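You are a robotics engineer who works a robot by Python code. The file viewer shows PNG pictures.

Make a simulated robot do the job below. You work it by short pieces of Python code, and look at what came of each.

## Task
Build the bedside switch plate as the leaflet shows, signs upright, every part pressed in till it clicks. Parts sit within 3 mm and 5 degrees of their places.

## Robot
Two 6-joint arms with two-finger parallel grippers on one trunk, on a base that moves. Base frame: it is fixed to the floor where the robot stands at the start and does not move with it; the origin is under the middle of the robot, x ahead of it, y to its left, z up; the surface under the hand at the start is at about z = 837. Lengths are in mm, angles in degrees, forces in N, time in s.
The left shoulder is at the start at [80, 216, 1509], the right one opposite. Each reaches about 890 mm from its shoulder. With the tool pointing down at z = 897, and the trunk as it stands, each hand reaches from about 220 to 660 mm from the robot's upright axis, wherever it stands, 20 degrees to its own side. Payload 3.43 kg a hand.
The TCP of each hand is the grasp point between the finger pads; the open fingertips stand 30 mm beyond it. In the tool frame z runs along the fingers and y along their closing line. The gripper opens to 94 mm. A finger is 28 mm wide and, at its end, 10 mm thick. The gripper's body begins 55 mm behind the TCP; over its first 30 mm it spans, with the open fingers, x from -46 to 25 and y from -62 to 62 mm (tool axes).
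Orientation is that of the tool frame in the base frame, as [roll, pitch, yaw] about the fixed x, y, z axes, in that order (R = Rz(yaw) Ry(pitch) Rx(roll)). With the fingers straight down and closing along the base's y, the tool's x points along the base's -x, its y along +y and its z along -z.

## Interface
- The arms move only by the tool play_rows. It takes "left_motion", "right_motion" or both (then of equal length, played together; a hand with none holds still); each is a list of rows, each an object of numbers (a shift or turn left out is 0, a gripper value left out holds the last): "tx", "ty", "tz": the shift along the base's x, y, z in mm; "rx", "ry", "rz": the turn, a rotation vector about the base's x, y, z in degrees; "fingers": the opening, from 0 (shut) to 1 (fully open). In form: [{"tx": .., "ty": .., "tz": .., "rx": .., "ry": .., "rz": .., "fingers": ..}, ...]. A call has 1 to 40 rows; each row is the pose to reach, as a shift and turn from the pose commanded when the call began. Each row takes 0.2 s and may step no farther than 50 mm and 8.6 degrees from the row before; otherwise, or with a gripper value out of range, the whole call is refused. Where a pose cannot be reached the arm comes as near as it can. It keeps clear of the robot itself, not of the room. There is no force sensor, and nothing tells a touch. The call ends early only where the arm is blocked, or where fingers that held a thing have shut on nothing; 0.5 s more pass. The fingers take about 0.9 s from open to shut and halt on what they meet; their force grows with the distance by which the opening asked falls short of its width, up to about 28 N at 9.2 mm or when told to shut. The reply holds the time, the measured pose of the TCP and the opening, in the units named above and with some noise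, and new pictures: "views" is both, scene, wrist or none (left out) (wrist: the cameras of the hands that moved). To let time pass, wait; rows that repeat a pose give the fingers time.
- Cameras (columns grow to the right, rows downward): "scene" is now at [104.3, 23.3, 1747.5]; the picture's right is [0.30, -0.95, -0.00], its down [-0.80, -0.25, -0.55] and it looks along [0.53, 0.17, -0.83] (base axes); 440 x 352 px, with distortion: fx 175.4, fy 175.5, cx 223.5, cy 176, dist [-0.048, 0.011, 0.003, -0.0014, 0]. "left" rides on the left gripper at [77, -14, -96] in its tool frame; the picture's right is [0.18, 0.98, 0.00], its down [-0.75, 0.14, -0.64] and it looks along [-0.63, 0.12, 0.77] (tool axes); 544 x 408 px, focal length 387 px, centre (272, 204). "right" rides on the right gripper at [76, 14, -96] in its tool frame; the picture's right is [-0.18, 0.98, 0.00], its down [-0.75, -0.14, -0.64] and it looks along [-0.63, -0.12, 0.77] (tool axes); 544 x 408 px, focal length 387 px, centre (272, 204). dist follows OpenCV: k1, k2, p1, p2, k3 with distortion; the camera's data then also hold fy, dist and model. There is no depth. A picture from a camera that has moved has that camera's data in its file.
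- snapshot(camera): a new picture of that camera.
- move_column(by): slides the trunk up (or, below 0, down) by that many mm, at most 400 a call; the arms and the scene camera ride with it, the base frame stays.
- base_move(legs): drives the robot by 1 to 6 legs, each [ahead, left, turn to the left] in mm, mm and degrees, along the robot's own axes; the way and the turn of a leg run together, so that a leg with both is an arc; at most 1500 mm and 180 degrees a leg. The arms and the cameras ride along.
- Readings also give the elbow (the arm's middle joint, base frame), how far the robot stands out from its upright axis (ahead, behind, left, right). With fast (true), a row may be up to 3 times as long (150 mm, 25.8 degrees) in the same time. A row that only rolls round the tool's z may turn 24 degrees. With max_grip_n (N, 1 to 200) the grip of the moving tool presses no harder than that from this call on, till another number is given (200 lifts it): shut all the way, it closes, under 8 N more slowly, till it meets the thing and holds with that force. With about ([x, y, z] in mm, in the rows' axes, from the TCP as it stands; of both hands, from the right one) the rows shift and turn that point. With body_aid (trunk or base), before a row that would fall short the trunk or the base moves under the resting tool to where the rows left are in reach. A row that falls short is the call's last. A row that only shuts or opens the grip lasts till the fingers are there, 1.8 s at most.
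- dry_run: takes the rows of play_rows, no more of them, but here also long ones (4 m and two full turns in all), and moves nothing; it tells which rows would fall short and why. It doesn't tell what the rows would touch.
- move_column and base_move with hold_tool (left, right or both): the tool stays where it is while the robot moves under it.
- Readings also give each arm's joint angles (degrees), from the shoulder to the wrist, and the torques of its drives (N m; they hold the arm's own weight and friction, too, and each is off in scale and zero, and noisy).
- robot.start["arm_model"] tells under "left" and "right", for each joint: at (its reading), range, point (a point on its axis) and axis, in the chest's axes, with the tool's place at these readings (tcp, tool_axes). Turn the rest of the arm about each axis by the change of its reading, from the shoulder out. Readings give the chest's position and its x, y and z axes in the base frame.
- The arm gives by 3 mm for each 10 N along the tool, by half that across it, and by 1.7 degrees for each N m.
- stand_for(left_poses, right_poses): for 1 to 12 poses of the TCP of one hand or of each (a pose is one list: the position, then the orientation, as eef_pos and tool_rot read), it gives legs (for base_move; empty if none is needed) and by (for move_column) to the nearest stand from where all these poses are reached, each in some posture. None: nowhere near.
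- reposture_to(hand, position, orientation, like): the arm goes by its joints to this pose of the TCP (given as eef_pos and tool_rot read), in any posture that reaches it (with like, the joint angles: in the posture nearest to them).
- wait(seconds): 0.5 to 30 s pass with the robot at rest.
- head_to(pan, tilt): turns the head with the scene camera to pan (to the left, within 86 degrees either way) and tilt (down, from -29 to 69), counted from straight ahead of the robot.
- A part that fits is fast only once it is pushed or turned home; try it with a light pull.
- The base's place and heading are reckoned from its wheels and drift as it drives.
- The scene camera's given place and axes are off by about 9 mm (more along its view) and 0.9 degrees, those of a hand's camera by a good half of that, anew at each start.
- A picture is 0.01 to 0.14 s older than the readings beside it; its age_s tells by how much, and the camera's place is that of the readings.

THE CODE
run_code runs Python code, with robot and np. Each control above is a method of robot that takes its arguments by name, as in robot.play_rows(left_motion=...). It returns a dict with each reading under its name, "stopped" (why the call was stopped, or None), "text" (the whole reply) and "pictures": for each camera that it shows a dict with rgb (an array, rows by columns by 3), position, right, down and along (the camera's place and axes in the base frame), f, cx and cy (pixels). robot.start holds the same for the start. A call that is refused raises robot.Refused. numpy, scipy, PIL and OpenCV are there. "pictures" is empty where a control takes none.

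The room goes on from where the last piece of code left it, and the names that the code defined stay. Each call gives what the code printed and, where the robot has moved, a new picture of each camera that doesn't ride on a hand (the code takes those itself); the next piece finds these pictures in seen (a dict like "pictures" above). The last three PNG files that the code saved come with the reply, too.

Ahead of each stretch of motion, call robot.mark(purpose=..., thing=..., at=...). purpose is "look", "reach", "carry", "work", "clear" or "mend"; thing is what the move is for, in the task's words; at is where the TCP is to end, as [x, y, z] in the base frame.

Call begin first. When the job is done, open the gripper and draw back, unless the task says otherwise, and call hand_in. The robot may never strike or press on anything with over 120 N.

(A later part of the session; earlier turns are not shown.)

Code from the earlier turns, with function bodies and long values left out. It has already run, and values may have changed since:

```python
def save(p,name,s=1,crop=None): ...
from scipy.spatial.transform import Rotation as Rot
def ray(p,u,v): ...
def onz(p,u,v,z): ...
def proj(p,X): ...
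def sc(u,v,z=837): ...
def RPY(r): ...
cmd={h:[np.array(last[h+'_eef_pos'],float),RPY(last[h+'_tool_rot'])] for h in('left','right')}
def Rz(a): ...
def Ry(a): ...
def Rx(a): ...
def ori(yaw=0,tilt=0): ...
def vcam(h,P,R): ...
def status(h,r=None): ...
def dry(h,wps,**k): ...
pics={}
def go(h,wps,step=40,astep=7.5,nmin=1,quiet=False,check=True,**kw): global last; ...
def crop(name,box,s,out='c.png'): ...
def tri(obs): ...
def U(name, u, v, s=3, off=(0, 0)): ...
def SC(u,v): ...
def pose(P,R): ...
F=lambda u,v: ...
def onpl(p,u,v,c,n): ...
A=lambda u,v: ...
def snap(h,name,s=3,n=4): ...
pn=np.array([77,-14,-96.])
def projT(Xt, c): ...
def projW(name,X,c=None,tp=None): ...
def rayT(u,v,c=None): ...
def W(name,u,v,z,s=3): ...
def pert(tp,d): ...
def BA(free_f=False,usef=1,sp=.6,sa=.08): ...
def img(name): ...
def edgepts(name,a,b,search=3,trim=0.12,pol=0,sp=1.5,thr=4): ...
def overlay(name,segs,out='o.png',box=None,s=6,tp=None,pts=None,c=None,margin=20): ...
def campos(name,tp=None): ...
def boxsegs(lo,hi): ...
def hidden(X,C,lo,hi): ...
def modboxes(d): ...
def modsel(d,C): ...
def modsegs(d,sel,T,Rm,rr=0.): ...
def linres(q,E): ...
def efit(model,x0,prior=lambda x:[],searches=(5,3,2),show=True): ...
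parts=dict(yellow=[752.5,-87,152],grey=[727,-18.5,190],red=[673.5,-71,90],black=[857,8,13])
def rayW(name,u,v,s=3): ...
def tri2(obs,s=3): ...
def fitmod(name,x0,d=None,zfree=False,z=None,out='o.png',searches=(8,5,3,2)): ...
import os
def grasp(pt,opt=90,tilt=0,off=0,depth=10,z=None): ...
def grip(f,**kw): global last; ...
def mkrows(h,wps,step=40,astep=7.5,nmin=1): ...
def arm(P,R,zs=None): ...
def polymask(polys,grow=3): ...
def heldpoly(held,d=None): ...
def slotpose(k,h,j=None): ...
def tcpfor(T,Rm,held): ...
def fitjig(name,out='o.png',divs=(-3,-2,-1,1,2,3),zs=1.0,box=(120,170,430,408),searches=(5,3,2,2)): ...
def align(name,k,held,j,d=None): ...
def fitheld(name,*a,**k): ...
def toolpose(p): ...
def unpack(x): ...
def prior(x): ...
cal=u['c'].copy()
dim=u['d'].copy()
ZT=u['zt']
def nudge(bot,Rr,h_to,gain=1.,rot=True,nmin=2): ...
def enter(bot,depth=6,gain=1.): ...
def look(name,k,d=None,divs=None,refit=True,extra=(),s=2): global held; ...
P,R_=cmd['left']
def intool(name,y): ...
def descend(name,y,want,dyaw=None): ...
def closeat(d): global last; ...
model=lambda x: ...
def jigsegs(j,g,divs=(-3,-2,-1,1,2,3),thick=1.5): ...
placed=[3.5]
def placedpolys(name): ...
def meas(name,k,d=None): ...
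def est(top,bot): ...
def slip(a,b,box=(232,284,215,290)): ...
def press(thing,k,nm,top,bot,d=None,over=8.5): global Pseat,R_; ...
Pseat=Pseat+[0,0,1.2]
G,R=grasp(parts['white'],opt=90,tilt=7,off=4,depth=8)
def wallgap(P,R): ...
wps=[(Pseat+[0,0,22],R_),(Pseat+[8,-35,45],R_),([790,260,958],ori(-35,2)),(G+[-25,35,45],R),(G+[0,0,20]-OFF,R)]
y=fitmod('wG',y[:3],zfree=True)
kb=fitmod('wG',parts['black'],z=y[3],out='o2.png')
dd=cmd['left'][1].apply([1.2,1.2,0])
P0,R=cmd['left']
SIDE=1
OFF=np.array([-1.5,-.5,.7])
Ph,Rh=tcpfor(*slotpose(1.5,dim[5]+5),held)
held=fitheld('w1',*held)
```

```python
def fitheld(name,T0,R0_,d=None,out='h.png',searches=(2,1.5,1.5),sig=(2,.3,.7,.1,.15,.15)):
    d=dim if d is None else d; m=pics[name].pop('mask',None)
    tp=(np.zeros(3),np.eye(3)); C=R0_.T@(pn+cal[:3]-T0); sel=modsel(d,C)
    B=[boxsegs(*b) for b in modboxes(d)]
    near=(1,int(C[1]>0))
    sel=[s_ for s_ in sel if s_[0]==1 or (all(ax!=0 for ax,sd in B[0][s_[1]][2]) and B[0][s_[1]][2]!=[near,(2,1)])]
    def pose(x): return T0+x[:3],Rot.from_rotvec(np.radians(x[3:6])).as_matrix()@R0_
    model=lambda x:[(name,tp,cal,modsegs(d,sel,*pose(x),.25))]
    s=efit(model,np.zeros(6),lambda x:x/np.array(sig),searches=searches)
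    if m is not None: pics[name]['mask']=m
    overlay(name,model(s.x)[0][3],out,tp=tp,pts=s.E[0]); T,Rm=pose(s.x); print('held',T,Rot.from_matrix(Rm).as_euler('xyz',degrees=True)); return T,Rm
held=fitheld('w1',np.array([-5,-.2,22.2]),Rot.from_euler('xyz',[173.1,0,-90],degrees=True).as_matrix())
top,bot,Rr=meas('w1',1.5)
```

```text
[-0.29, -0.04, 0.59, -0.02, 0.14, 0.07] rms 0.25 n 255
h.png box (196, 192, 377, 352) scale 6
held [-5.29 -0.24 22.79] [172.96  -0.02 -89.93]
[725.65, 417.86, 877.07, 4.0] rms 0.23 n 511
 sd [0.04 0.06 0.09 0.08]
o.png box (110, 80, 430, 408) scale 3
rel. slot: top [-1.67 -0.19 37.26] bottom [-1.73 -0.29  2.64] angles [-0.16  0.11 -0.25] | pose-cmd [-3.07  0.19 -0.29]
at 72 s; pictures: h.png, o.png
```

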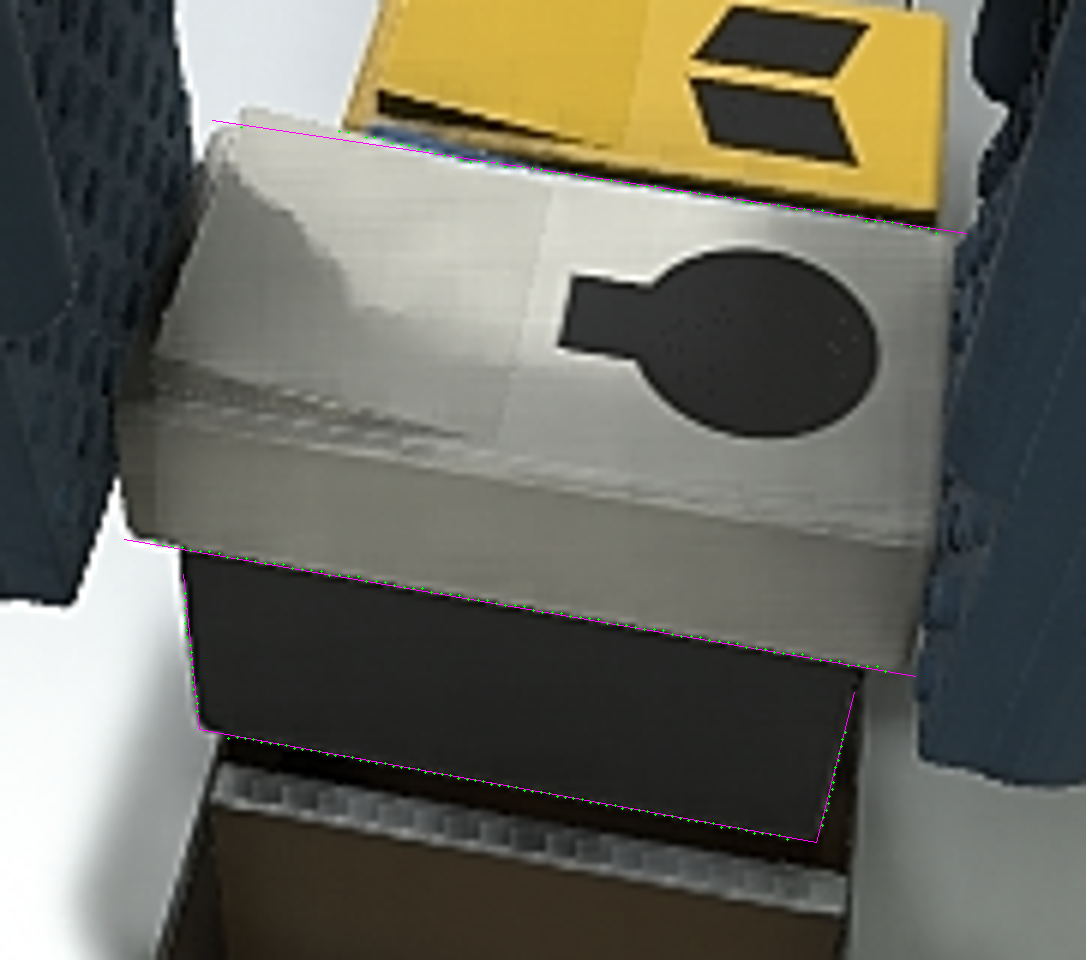

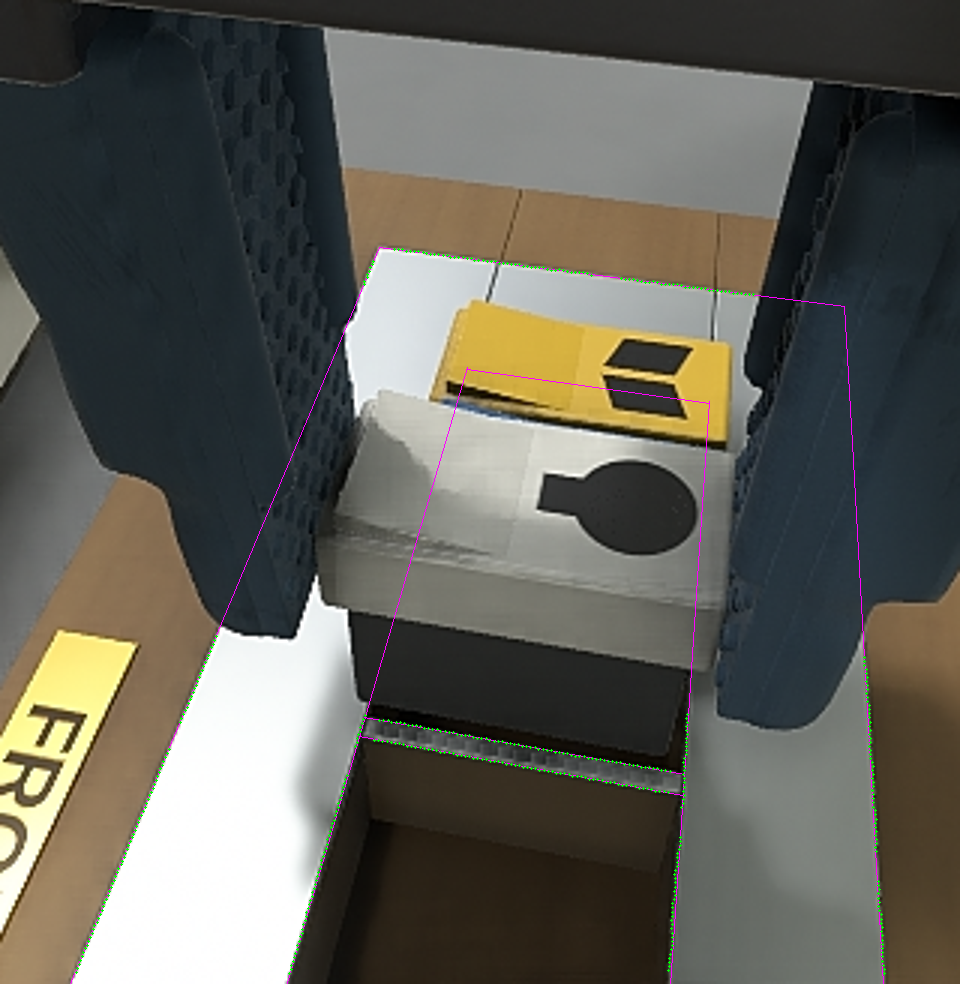

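```python
def est(top,bot): return np.r_[(top[:2]+2*bot[:2])/3-[0,.2*SIDE],bot[2]+.4]
nudge(est(top,bot),Rr,1.8,gain=.9)
p=snap('left','w2',2); top,bot,Rr=meas('w2',1.5); e=est(top,bot); print(e)
assert np.abs(e[:2]).max()<1.6
enter(e,gain=.9)
p=snap('left','w3',2); top,bot,Rr=meas('w3',1.5); print(est(top,bot)); slip('w1','w3',(226,272,280,350)); os.remove('w2.png')
```

```text
left t 72.9 pos [724.8, 444.2, 935.4] rot [179.8, 6.9, -85.7] gap 43.9 stopped None 
  q [95.5, 35.9, 0.0, 63.0, -5.2, -94.4, 47.8] tq [-0.06, 17.66, -0.23, 6.42, -0.19, 0.14, 0.01] elbow [503.9, 189.1, 1128.3] chest [119.7, -63.6, 1397.3] err [-1.67 -0.6   0.03]
[726.18, 417.88, 875.88, 4.05] rms 0.21 n 493
 sd [0.04 0.06 0.09 0.09]
o.png box (110, 80, 430, 408) scale 3
rel. slot: top [ 0.57 -0.01 37.42] bottom [ 0.47 -0.09  2.8 ] angles [-0.14  0.17  0.23] | pose-cmd [-1.77  0.03 -0.08]
[ 0.5  -0.26  3.2 ]
left t 74.1 pos [724.0, 444.7, 927.8] rot [179.9, 6.8, -85.7] gap 43.9 stopped None 
  q [95.5, 35.9, 0.0, 61.3, -5.2, -92.8, 48.0] tq [-0.39, 17.98, 0.11, 6.51, -0.1, 0.28, 0.04] elbow [502.2, 190.6, 1126.4] chest [119.5, -63.7, 1397.4] err [-2.   -0.3   1.63]
[725.34, 417.53, 876.41, 4.06] rms 0.26 n 381
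 sd [0.04 0.13 0.09 0.09]
o.png box (110, 80, 430, 408) scale 3
rel. slot: top [ 0.6   0.65 29.03] bottom [ 0.51  0.53 -5.59] angles [-0.2   0.14  0.24] | pose-cmd [-2.17  0.15  1.27]
[ 0.54  0.37 -5.19]
slip px [-0.02 -0.03]
at 74 s; pictures: scene, w3.png, o.png
```

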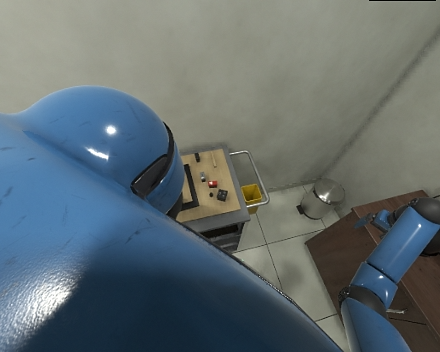

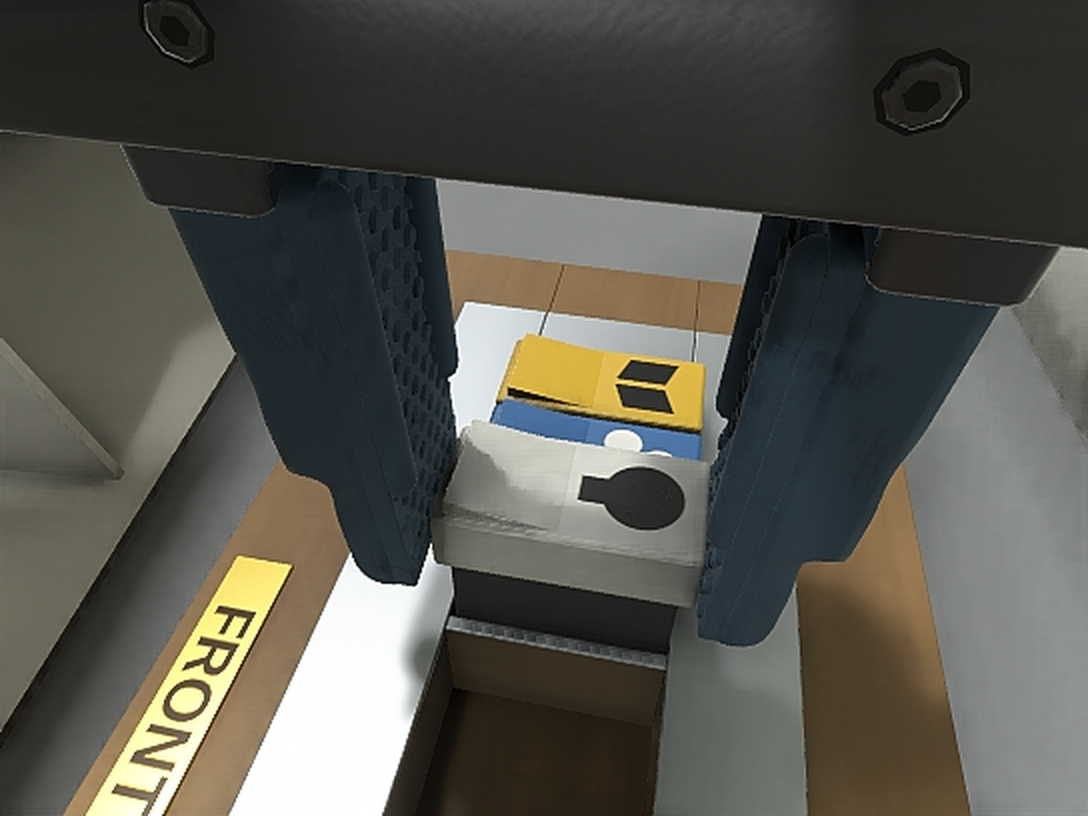

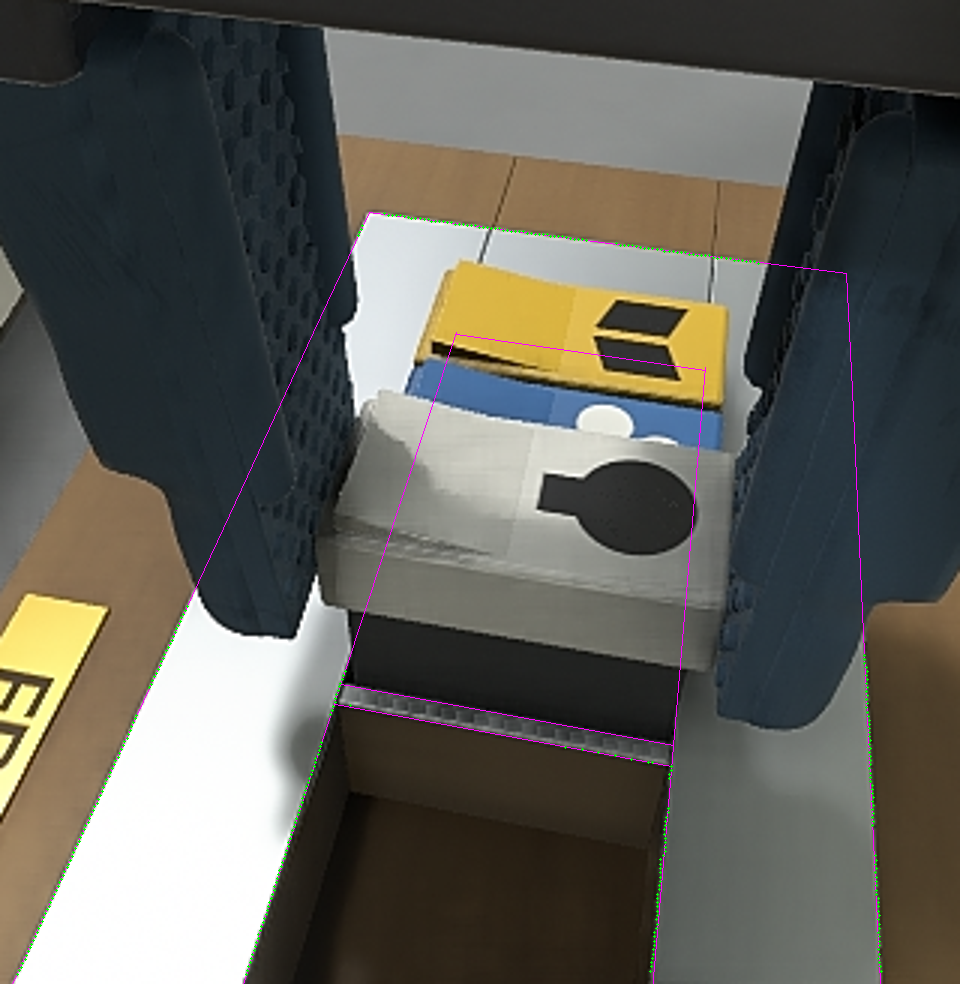

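```python
SEAT=13.0
print(press('white switch module',1.5,'w',top,bot))
# socket, from the earlier views
dS=np.array([45.07,45.5,13.31,39.41,42.45,34.62])
c=np.array([W('pB',u,v,ZT) for u,v in[(1411,1178),(1447,1076),(1529,1167)]]); print(c)
up=c[0]-c[1:].mean(0); print(np.degrees(np.arctan2(up[1],up[0])),[W('pB',u,v,ZT) for u,v in[(1281,1101),(1440,989),(1632,1195)]],[W('pC',u,v,ZT) for u,v in[(1335,950),(1539,954)]])
print('knob',W('pC',1470,1136,865))
os.remove('o.png')
```

```text
left t 75.6 pos [722.8, 443.3, 910.8] rot [179.9, 7.1, -85.7] gap 43.9 stopped None 
  q [95.4, 36.1, 0.0, 57.9, -5.4, -89.4, 48.4] tq [-0.5, 11.03, -0.07, 2.48, 0.31, 0.72, 0.1] elbow [505.5, 191.6, 1127.9] chest [117.8, -64.7, 1399.7] err [-2.69 -1.29  9.16]
[724.95, 417.06, 876.42, 4.01] rms 0.3 n 421
 sd [0.03 0.15 0.07 0.08]
o.png box (110, 80, 430, 408) scale 3
rel. slot: top [ 0.2   0.08 12.97] bottom [  0.12   0.13 -21.65] angles [0.09 0.14 0.27] | pose-cmd [-2.37 -0.62  9.71]
left t 76.4 pos [722.9, 443.5, 910.9] rot [179.9, 6.9, -85.8] gap 43.9 stopped None 
  q [95.5, 35.7, 0.0, 59.1, -5.2, -90.3, 48.2] tq [-0.37, 20.28, 0.01, 8.04, 0.14, 0.04, -0.04] elbow [502.0, 186.6, 1126.4] chest [120.4, -61.9, 1397.9] err [-2.59 -1.09 -2.44]
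[725.04, 417.08, 876.12, 3.96] rms 0.29 n 423
 sd [0.03 0.15 0.07 0.08]
o.png box (110, 80, 430, 408) scale 3
rel. slot: top [ 0.23  0.18 13.03] bottom [  0.1    0.09 -21.59] angles [-0.15  0.22  0.29] | pose-cmd [-2.21 -0.4  -2.2 ]
slip px [ 0.02 -0.04]
True
[[ 611.32 -100.69  883.54]
 [ 613.45 -123.18  883.54]
 [ 595.47 -116.84  883.54]]
70.43660428965934 [array([635.82, -97.71, 883.54]), array([ 621.3 , -139.39,  883.54]), array([ 579.47, -124.3 ,  883.54])] [array([638.26, -97.01, 883.54]), array([595.39, -82.86, 883.54])]
knob [623.55 -56.75 865.  ]
at 76 s; pictures: scene, wP.png, wT.png
```

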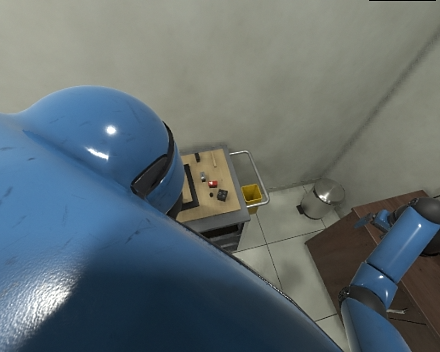

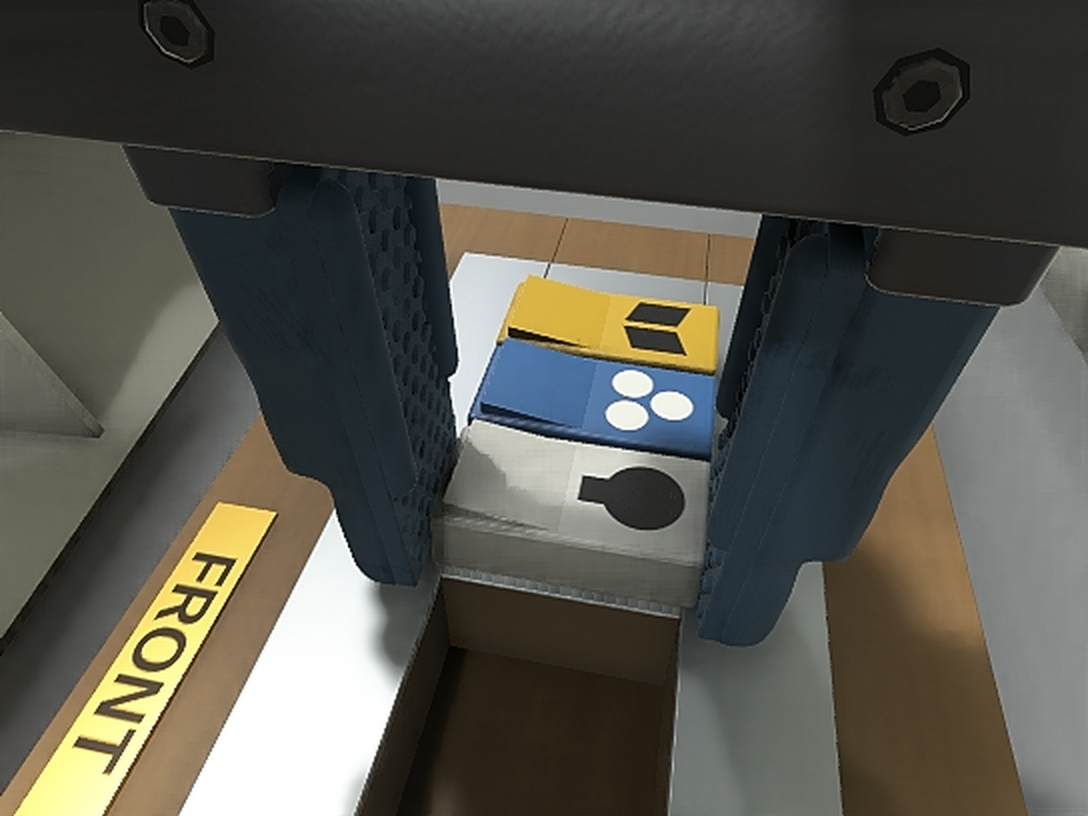

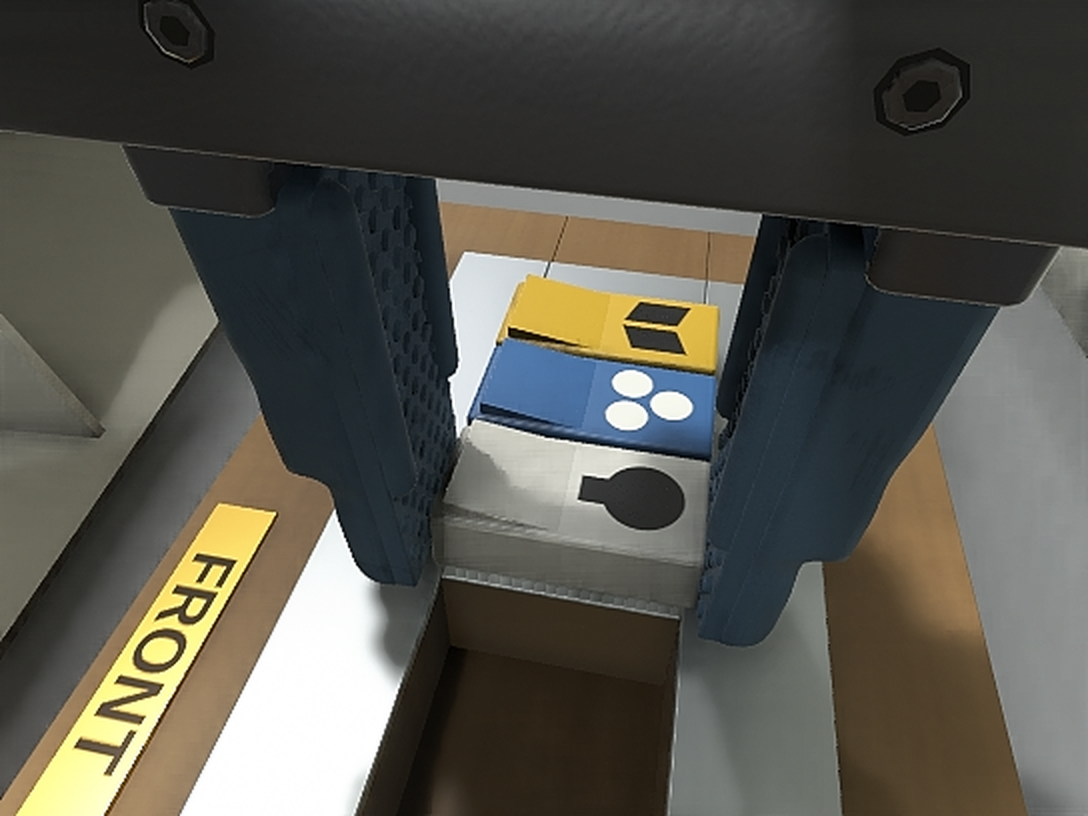

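```python
placed.append(1.5)
robot.mark(purpose='clear',thing='white switch module',at=list(Pseat+[0,0,48]))
grip(60/94)
last=robot.move_column(by=45)
for h in cmd: cmd[h][0]=cmd[h][0]+[0,0,45]
status('left')
parts['socket']=np.array([609,-111,71.3])
G,R=grasp(parts['socket'],opt=-90,depth=9.5)
robot.mark(purpose='reach',thing='socket module',at=list(G))
go('left',[([700,170,962],ori(35,3)),(G+[12,35,45],R),(G+[0,0,22]-OFF,R)],step=42,astep=8.2)
p=snap('left','sH',2)
y=fitmod('sH',parts['socket'],d=dS,zfree=True); intool('sH',y)
```

```text
left t 77.2 pos [724.7, 444.3, 914.8] rot [180.0, 6.9, -85.8] gap 59.8 stopped None 
  q [95.5, 35.9, 0.0, 59.2, -5.2, -90.6, 48.2] tq [0.0, 17.3, -0.13, 6.67, -0.14, 0.02, -0.04] elbow [507.6, 190.5, 1126.4] chest [118.8, -62.3, 1398.3] err [-0.79 -0.29  1.46]
left t 78.4 pos [724.4, 444.3, 958.4] rot [179.8, 6.8, -85.7] gap 59.8 stopped None 
  q [95.5, 35.9, 0.0, 59.0, -5.2, -90.6, 48.2] tq [-0.17, 17.8, -0.13, 6.75, -0.14, -0.01, -0.01] elbow [503.9, 190.2, 1172.5] chest [119.1, -62.2, 1443.1] err [-1.09 -0.29  0.06]
left t 82.3 pos [609.7, -111.5, 927.1] rot [179.9, 0.1, 161.5] gap 59.8 stopped None 
  q [24.8, -7.8, 0.0, 113.8, -0.1, -106.0, 6.2] tq [0.32, 5.03, -0.04, 6.65, 0.05, 0.03, -0.05] elbow [327.2, 21.0, 1080.0] chest [118.6, -62.3, 1443.1] err [-0.8  -1.    1.76]
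[608.29, -112.44, 70.44, 883.62] rms 0.25 n 463
o.png box (189, 212, 374, 408) scale 6
in tool [ 1.97 -1.8  42.99] [-179.87   -0.09   90.99]
at 82 s; pictures: scene, sH.png, o.png
```

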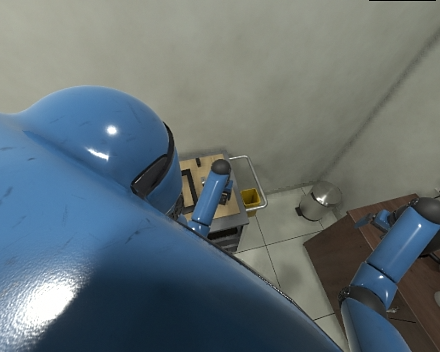

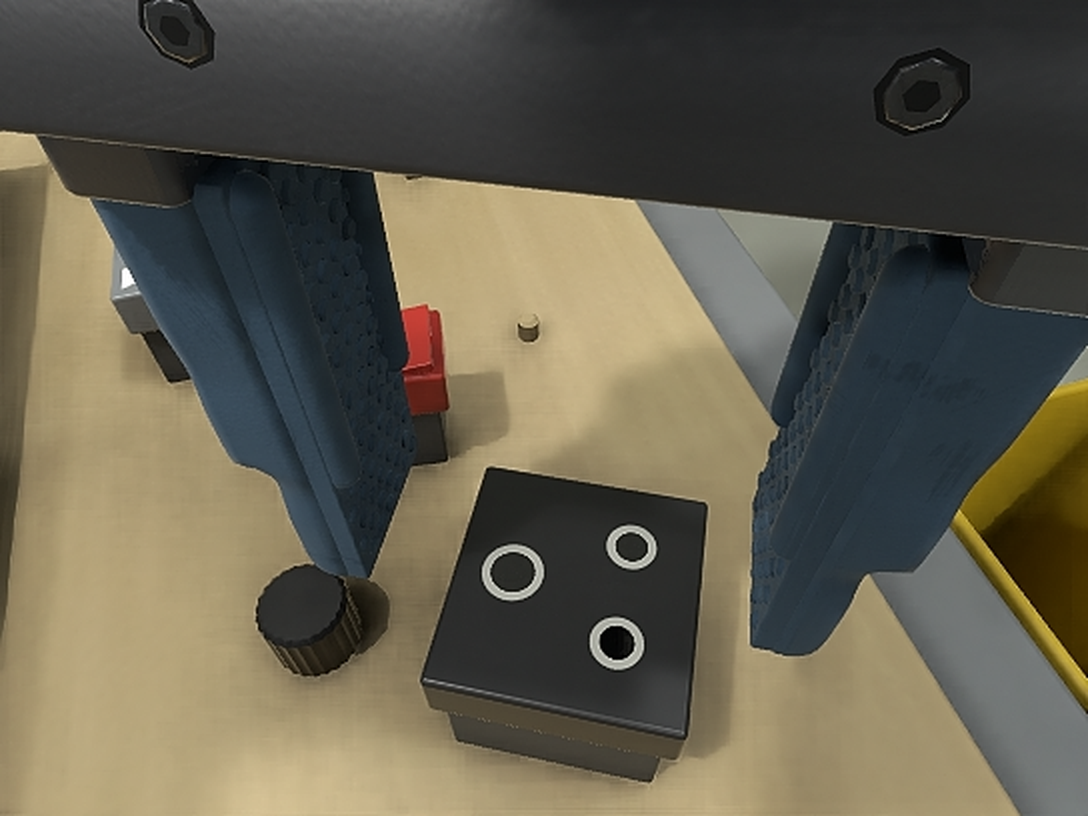

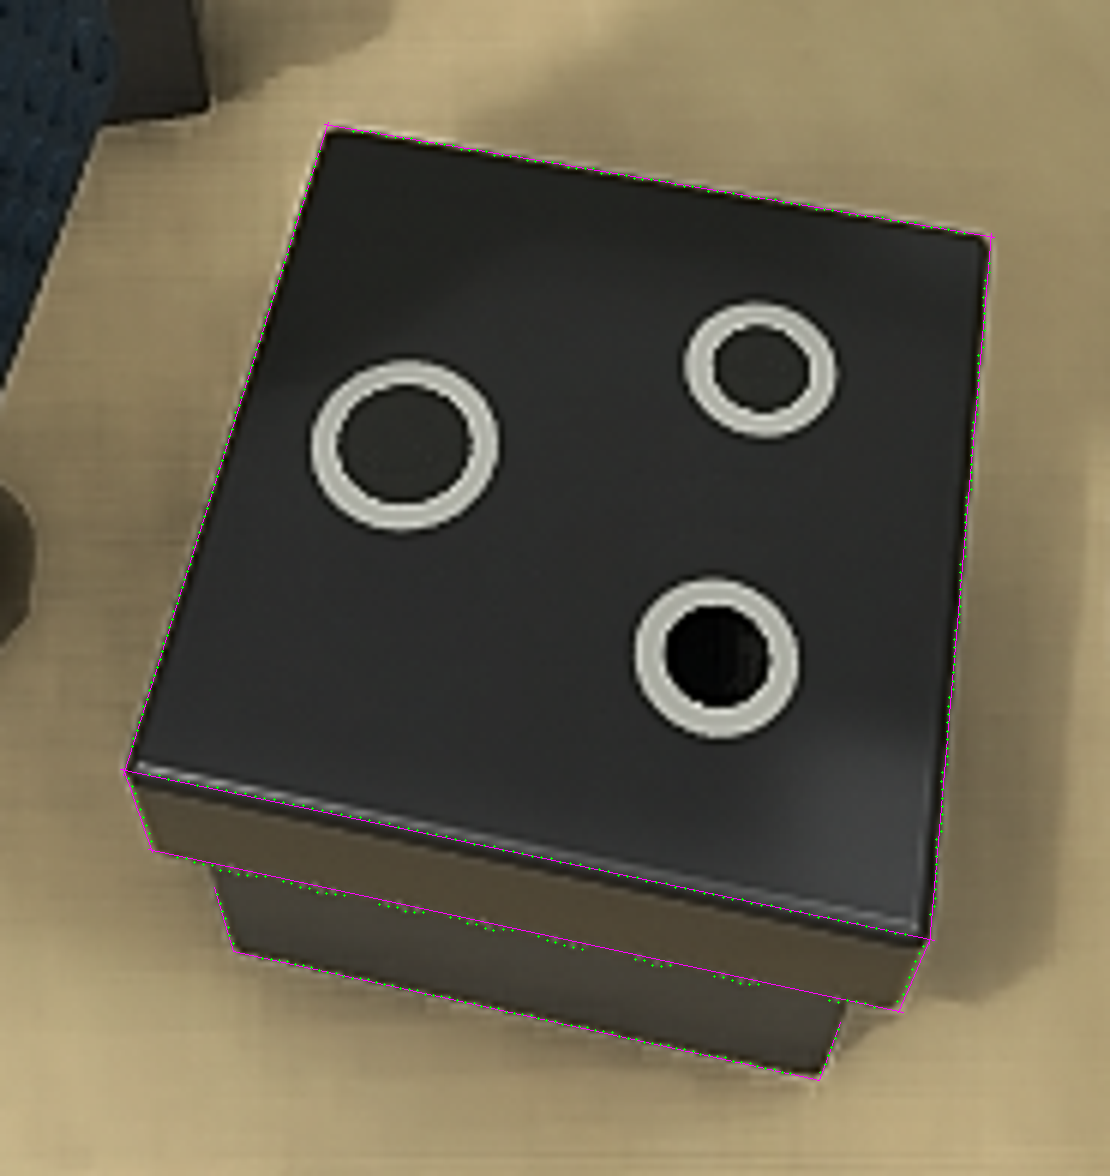

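```python
def pick(nm,y,want,d=None):
    global held
    descend(nm+'H',y,want)
    snap('left',nm+'G',2); y=fitmod(nm+'G',y[:3],d=d,zfree=True); h=intool(nm+'G',y); os.remove(nm+'G.png')
    err=h[0]-want; assert np.abs(err).max()<3.5,err
    dd=cmd['left'][1].apply(err) if (np.abs(err)>[1.3,1.8,1.5]).any() else np.zeros(3)
    closeat(dd)
    snap('left',nm+'C',2); P,Rt=toolpose(pics[nm+'C'])
    e=Rot.from_matrix(Rt.T@Rz(y[2]).as_matrix()).as_euler('xyz',degrees=True)
    T0=h[0]-.7*cmd['left'][1].inv().apply(dd); T0[1]=-.2
    held=fitheld(nm+'C',T0,Rot.from_euler('xyz',[e[0],0,90*round(e[2]/90)],degrees=True).as_matrix(),d=d,searches=(4,2,1.5)); os.remove(nm+'C.png')
pick('s',y,np.array([0,0,20.5]),dS)
P0,R=cmd['left']; SIDE=-1
Ph,Rh=tcpfor(*slotpose(0,dim[5]+4.5),held); print(Ph,Rh.as_euler('xyz',degrees=True),arm(Ph-[0,0,35],Rh))
robot.mark(purpose='carry',thing='socket module',at=list(Ph-[0,0,26]))
OFF=np.array([-1.8,-.3,0.])
go('left',[(P0+[0,0,25],R),(P0+[3,6,58],R),([700,200,962],ori(-58,0)),(Ph+[3,-35,14],Rh),(Ph-OFF+[0,-.5,0],Rh)],step=38,astep=8.2)
p=snap('left','s1',2)
top,bot,Rr=meas('s1',0,dS)
```

```text
in tool [ 1.97 -1.8  42.99] [-179.87   -0.09   90.99]
left t 83.2 pos [609.5, -111.8, 904.1] rot [180.0, 0.1, 160.4] gap 59.8 stopped None 
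  q [24.5, -8.4, 0.0, 110.4, 0.0, -101.9, 5.5] tq [0.15, 5.25, -0.08, 6.65, 0.0, 0.0, 0.01] elbow [319.3, 22.7, 1082.0] chest [118.8, -62.1, 1443.1] err [ 1.44 -0.23  1.25]
[608.6, -111.75, 70.42, 883.69] rms 0.25 n 492
o.png box (176, 174, 379, 389) scale 6
in tool [ 0.8  -0.33 20.89] [-179.89   -0.02   90.04]
left t 84.4 pos [609.3, -112.2, 903.7] rot [179.9, 0.1, 160.4] gap 44.0 stopped None 
  q [24.4, -8.4, 0.0, 110.3, 0.0, -101.9, 5.6] tq [-0.02, 5.74, -0.09, 6.54, -0.03, 0.01, 0.02] elbow [318.9, 22.5, 1081.6] chest [118.7, -62.2, 1443.1] err [ 1.24 -0.63  0.85]
[-0.5, 0.12, -0.35, 0.0, 0.15, -0.04] rms 0.18 n 235
h.png box (182, 173, 379, 387) scale 6
held [ 0.3  -0.08 20.54] [-179.77   -0.     89.96]
[725.59 417.29 935.91] [180.     0.23  93.98] {'D': 654, 'wrist': np.float64(83.9), 'dirn': np.float64(45.7), 'clear': 88}
left t 88.4 pos [727.7, 417.2, 939.2] rot [-179.8, -0.1, 93.9] gap 44.0 stopped None 
  q [95.1, 35.7, 0.0, 56.3, -0.2, -92.1, -131.7] tq [-0.49, 17.32, -0.13, 6.76, -0.13, -0.04, 0.03] elbow [502.6, 188.8, 1170.3] chest [118.6, -62.0, 1443.1] err [0.31 0.11 3.29]
[725.34, 417.89, 876.3, 4.06] rms 0.19 n 473
 sd [0.04 0.12 0.11 0.04]
o.png box (110, 80, 430, 408) scale 3
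rel. slot: top [ 1.19 -1.14 43.32] bottom [ 1.05 -0.94  8.7 ] angles [ 0.32  0.22 -0.13] | pose-cmd [-0.6  -0.57  4.26]
at 88 s; pictures: scene, h.png, s1.png, o.png
```

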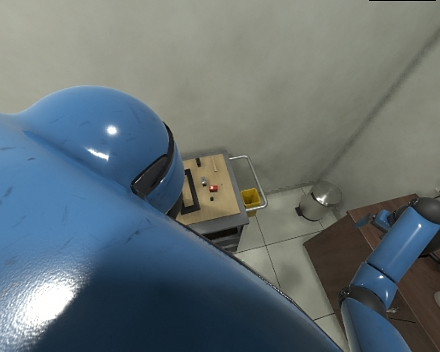

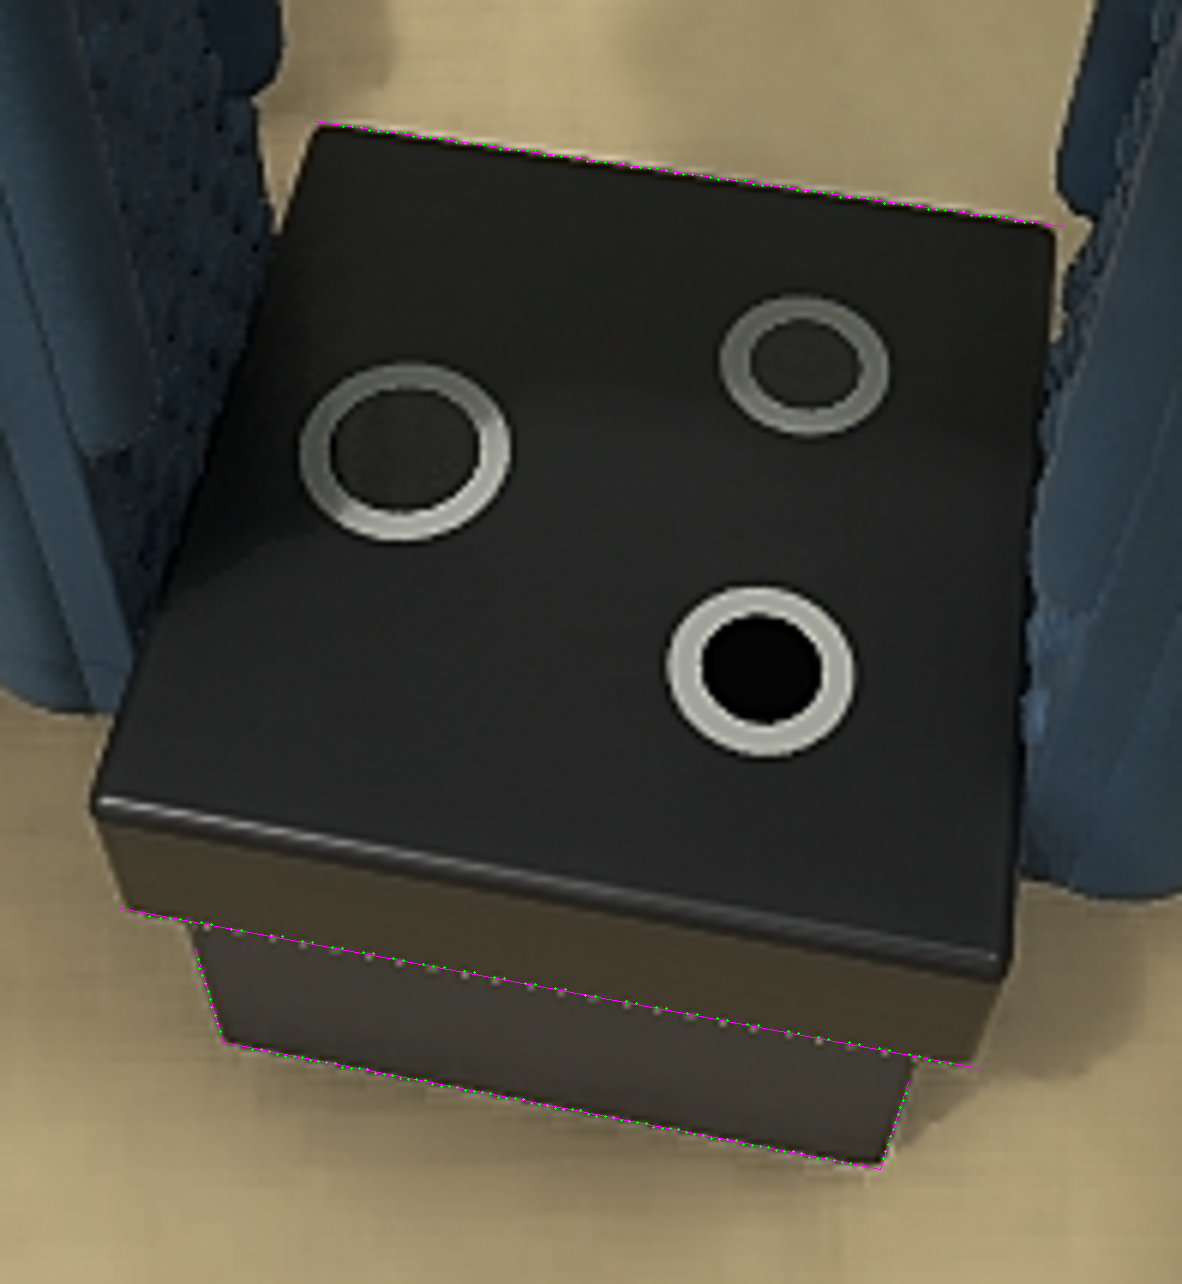

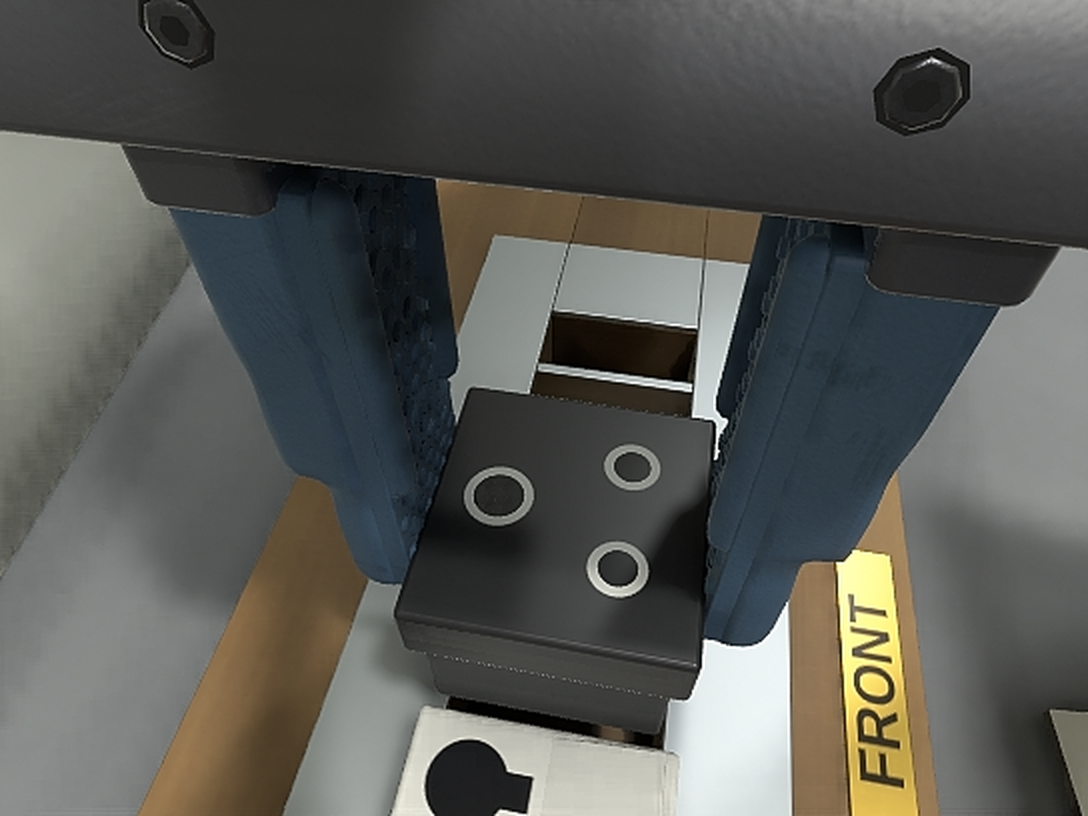

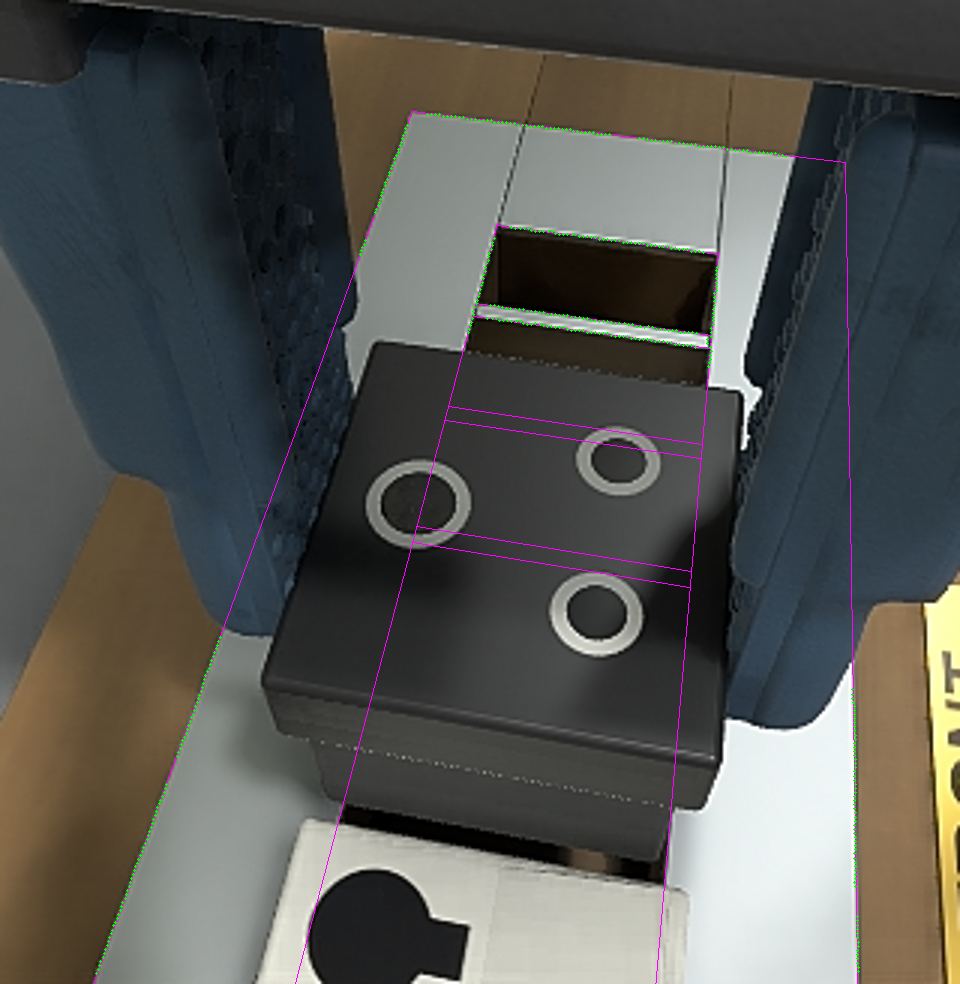

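```python
def insert(nm,k,d=None,sbox=(226,290,216,344)):
    global top,bot,Rr
    nudge(est(top,bot),Rr,2.6,gain=.85,rot=abs(Rot.from_matrix(Rr).as_euler('xyz',degrees=True)[2])>.3)
    snap('left',nm+'2',2); top,bot,Rr=meas(nm+'2',k,d); e=est(top,bot); print(e); os.remove(nm+'2.png')
    assert np.abs(e[:2]).max()<1.5
    enter(e,gain=.9)
    snap('left',nm+'3',2); top,bot,Rr=meas(nm+'3',k,d); print(est(top,bot)); slip(nm+'1',nm+'3',sbox)
    assert bot[2]<-3.5
insert('s',0,dS)
print(press('socket module',0,'s',top,bot,dS)); os.remove('o.png'); os.remove('sP.png')
```

```text
left t 89.2 pos [726.5, 416.2, 930.5] rot [-179.8, -0.1, 93.9] gap 44.0 stopped None 
  q [95.3, 35.9, 0.0, 54.5, -0.2, -90.5, -131.7] tq [-0.17, 18.01, -0.14, 6.2, -0.04, 0.05, 0.05] elbow [502.8, 189.5, 1171.4] chest [118.8, -62.3, 1443.1] err [ 0.09 -1.51  1.1 ]
[725.7, 417.77, 875.54, 4.0] rms 0.2 n 502
 sd [0.03 0.12 0.1  0.04]
o.png box (110, 80, 430, 408) scale 3
rel. slot: top [ 0.39 -0.38 35.59] bottom [ 0.28 -0.18  0.97] angles [ 0.33  0.18 -0.01] | pose-cmd [-0.13 -0.62  2.27]
[ 0.32 -0.05  1.37]
left t 90.3 pos [725.8, 418.0, 922.7] rot [-179.9, 0.0, 93.9] gap 44.0 stopped None 
  q [95.4, 36.0, 0.0, 52.7, -0.1, -88.8, -131.8] tq [1.15, 15.93, -0.09, 6.12, -0.39, -0.05, -0.02] elbow [502.8, 189.5, 1171.4] chest [119.4, -62.1, 1443.1] err [-0.32  0.27  0.67]
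[725.67, 418.3, 876.19, 3.98] rms 0.2 n 444
 sd [0.03 0.11 0.08 0.03]
o.png box (110, 80, 430, 408) scale 3
rel. slot: top [-0.04 -0.56 26.13] bottom [-0.12 -0.4  -8.49] angles [ 0.25  0.14 -0.02] | pose-cmd [-0.3  -0.29  0.82]
[-0.09 -0.26 -8.09]
slip px [-0.02  0.02]
left t 91.9 pos [726.0, 417.1, 908.1] rot [180.0, 0.0, 93.9] gap 44.0 stopped None 
  q [95.4, 37.3, 0.0, 47.4, 0.1, -84.9, -131.9] tq [-0.06, 11.13, -0.05, 2.62, -0.32, 0.21, 0.07] elbow [510.0, 195.6, 1178.9] chest [117.6, -63.9, 1443.7] err [-0.2 -0.9  7.7]
[725.51, 417.7, 875.72, 4.01] rms 0.21 n 616
 sd [0.03 0.08 0.07 0.03]
o.png box (110, 80, 430, 408) scale 3
rel. slot: top [-0.09 -0.45 12.28] bottom [ -0.05  -0.32 -22.34] angles [ 0.21 -0.06 -0.01] | pose-cmd [-0.67 -1.03  8.14]
left t 92.8 pos [726.0, 417.2, 908.2] rot [-179.9, 0.1, 93.9] gap 44.0 stopped None 
  q [95.5, 36.3, 0.0, 49.8, 0.2, -86.2, -132.0] tq [1.52, 21.02, -0.11, 8.08, -0.6, 0.0, -0.06] elbow [504.7, 192.0, 1173.2] chest [121.9, -61.1, 1443.9] err [-0.2 -0.8 -3.9]
[725.79, 417.63, 875.79, 4.04] rms 0.21 n 613
 sd [0.03 0.08 0.07 0.03]
o.png box (110, 80, 430, 408) scale 3
rel. slot: top [-0.05 -0.33 12.36] bottom [ -0.1   -0.31 -22.26] angles [ 0.03  0.08 -0.04] | pose-cmd [-0.31 -0.91 -3.41]
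slip px [-0.02 -0.08]
True
at 93 s; pictures: scene, s3.png, sT.png
```

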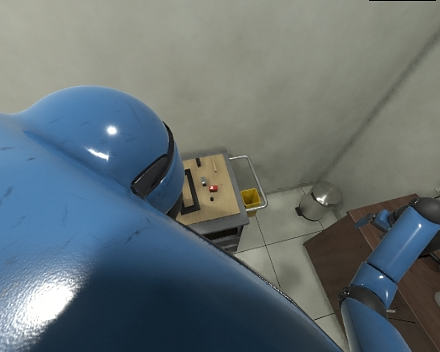

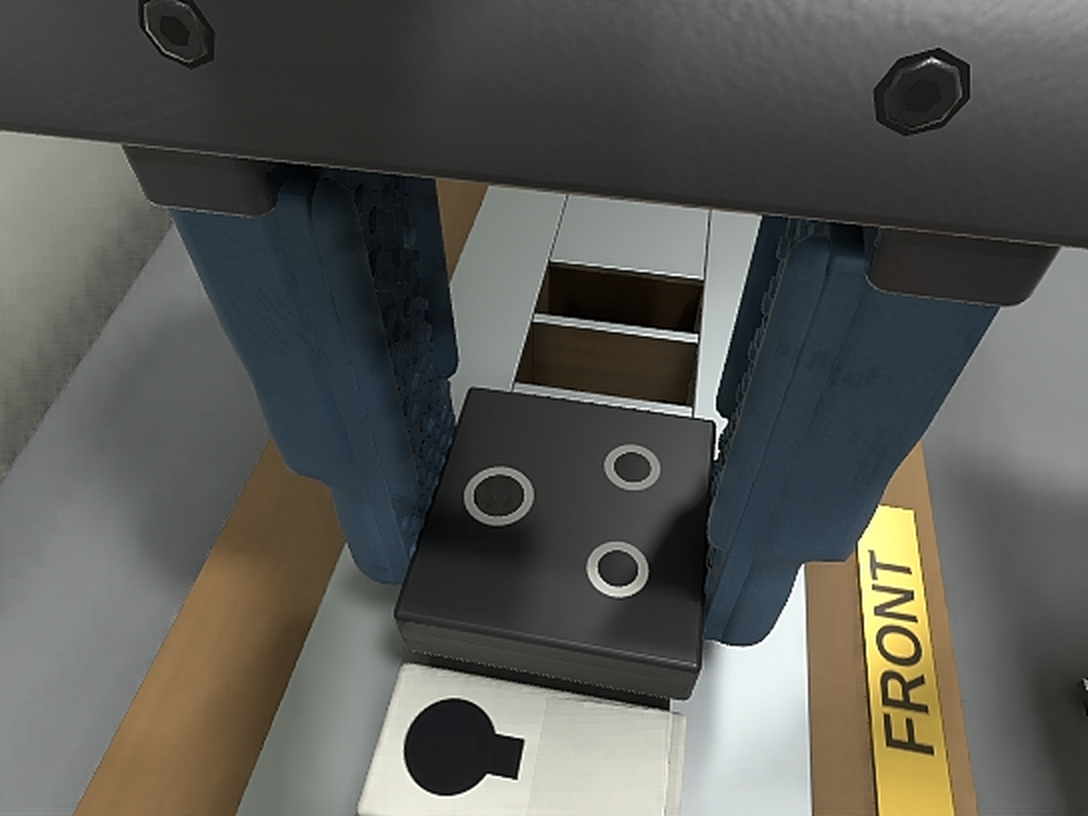

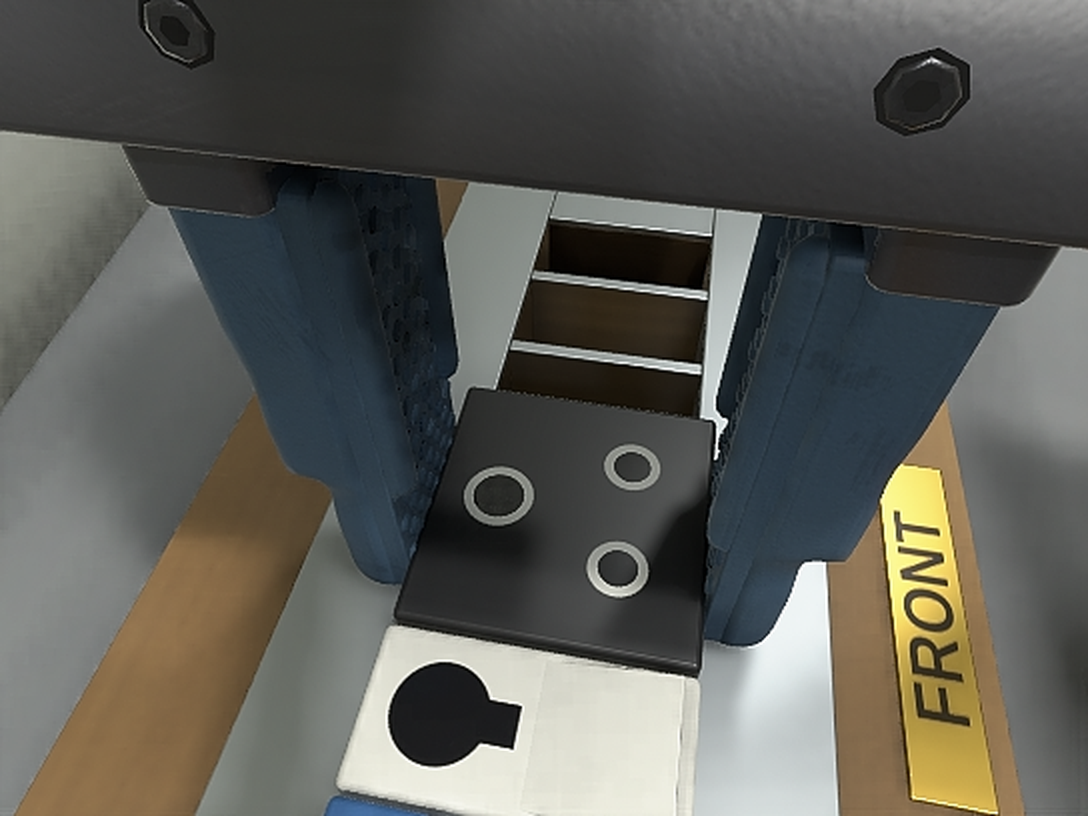

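```python
placed.append(0)
robot.mark(purpose='clear',thing='socket module',at=list(Pseat+[0,-30,45]))
grip(58/94)
G,R=grasp(parts['grey'],opt=90,off=4,depth=9.5)
go('left',[(Pseat+[0,0,22],R_),(Pseat+[0,-30,42],R_)],step=25,quiet=True)
robot.mark(purpose='reach',thing='dimmer module',at=list(G))
go('left',[(G+[0,35,42],R),(G+[0,0,22]-OFF,R)],step=42,astep=8.2)
p=snap('left','gH',2)
y=fitmod('gH',parts['grey'],zfree=True); intool('gH',y)
```

```text
left t 93.9 pos [725.7, 419.1, 912.8] rot [-179.9, 0.1, 93.9] gap 57.8 stopped None 
  q [95.6, 36.4, 0.0, 50.1, 0.2, -86.7, -132.0] tq [-0.2, 17.53, 0.0, 6.02, -0.08, 0.03, 0.04] elbow [506.5, 193.1, 1175.8] chest [120.1, -62.3, 1443.9] err [-0.5  1.1  0.7]
left t 97.6 pos [719.9, -14.4, 925.5] rot [180.0, -0.1, 100.2] gap 57.8 stopped None 
  q [45.0, 5.2, 0.0, 99.6, -0.1, -104.9, -75.3] tq [0.25, 9.32, -0.06, 6.72, 0.04, 0.02, -0.01] elbow [403.9, 11.2, 1088.3] chest [119.7, -62.2, 1443.9] err [-4.6  -1.26 -0.54]
[723.71, -18.48, 190.05, 881.51] rms 0.32 n 391
o.png box (193, 222, 361, 363) scale 6
in tool [-5.06  2.55 44.43] [-179.95   -0.02  -89.82]
at 98 s; pictures: scene, gH.png, o.png
```

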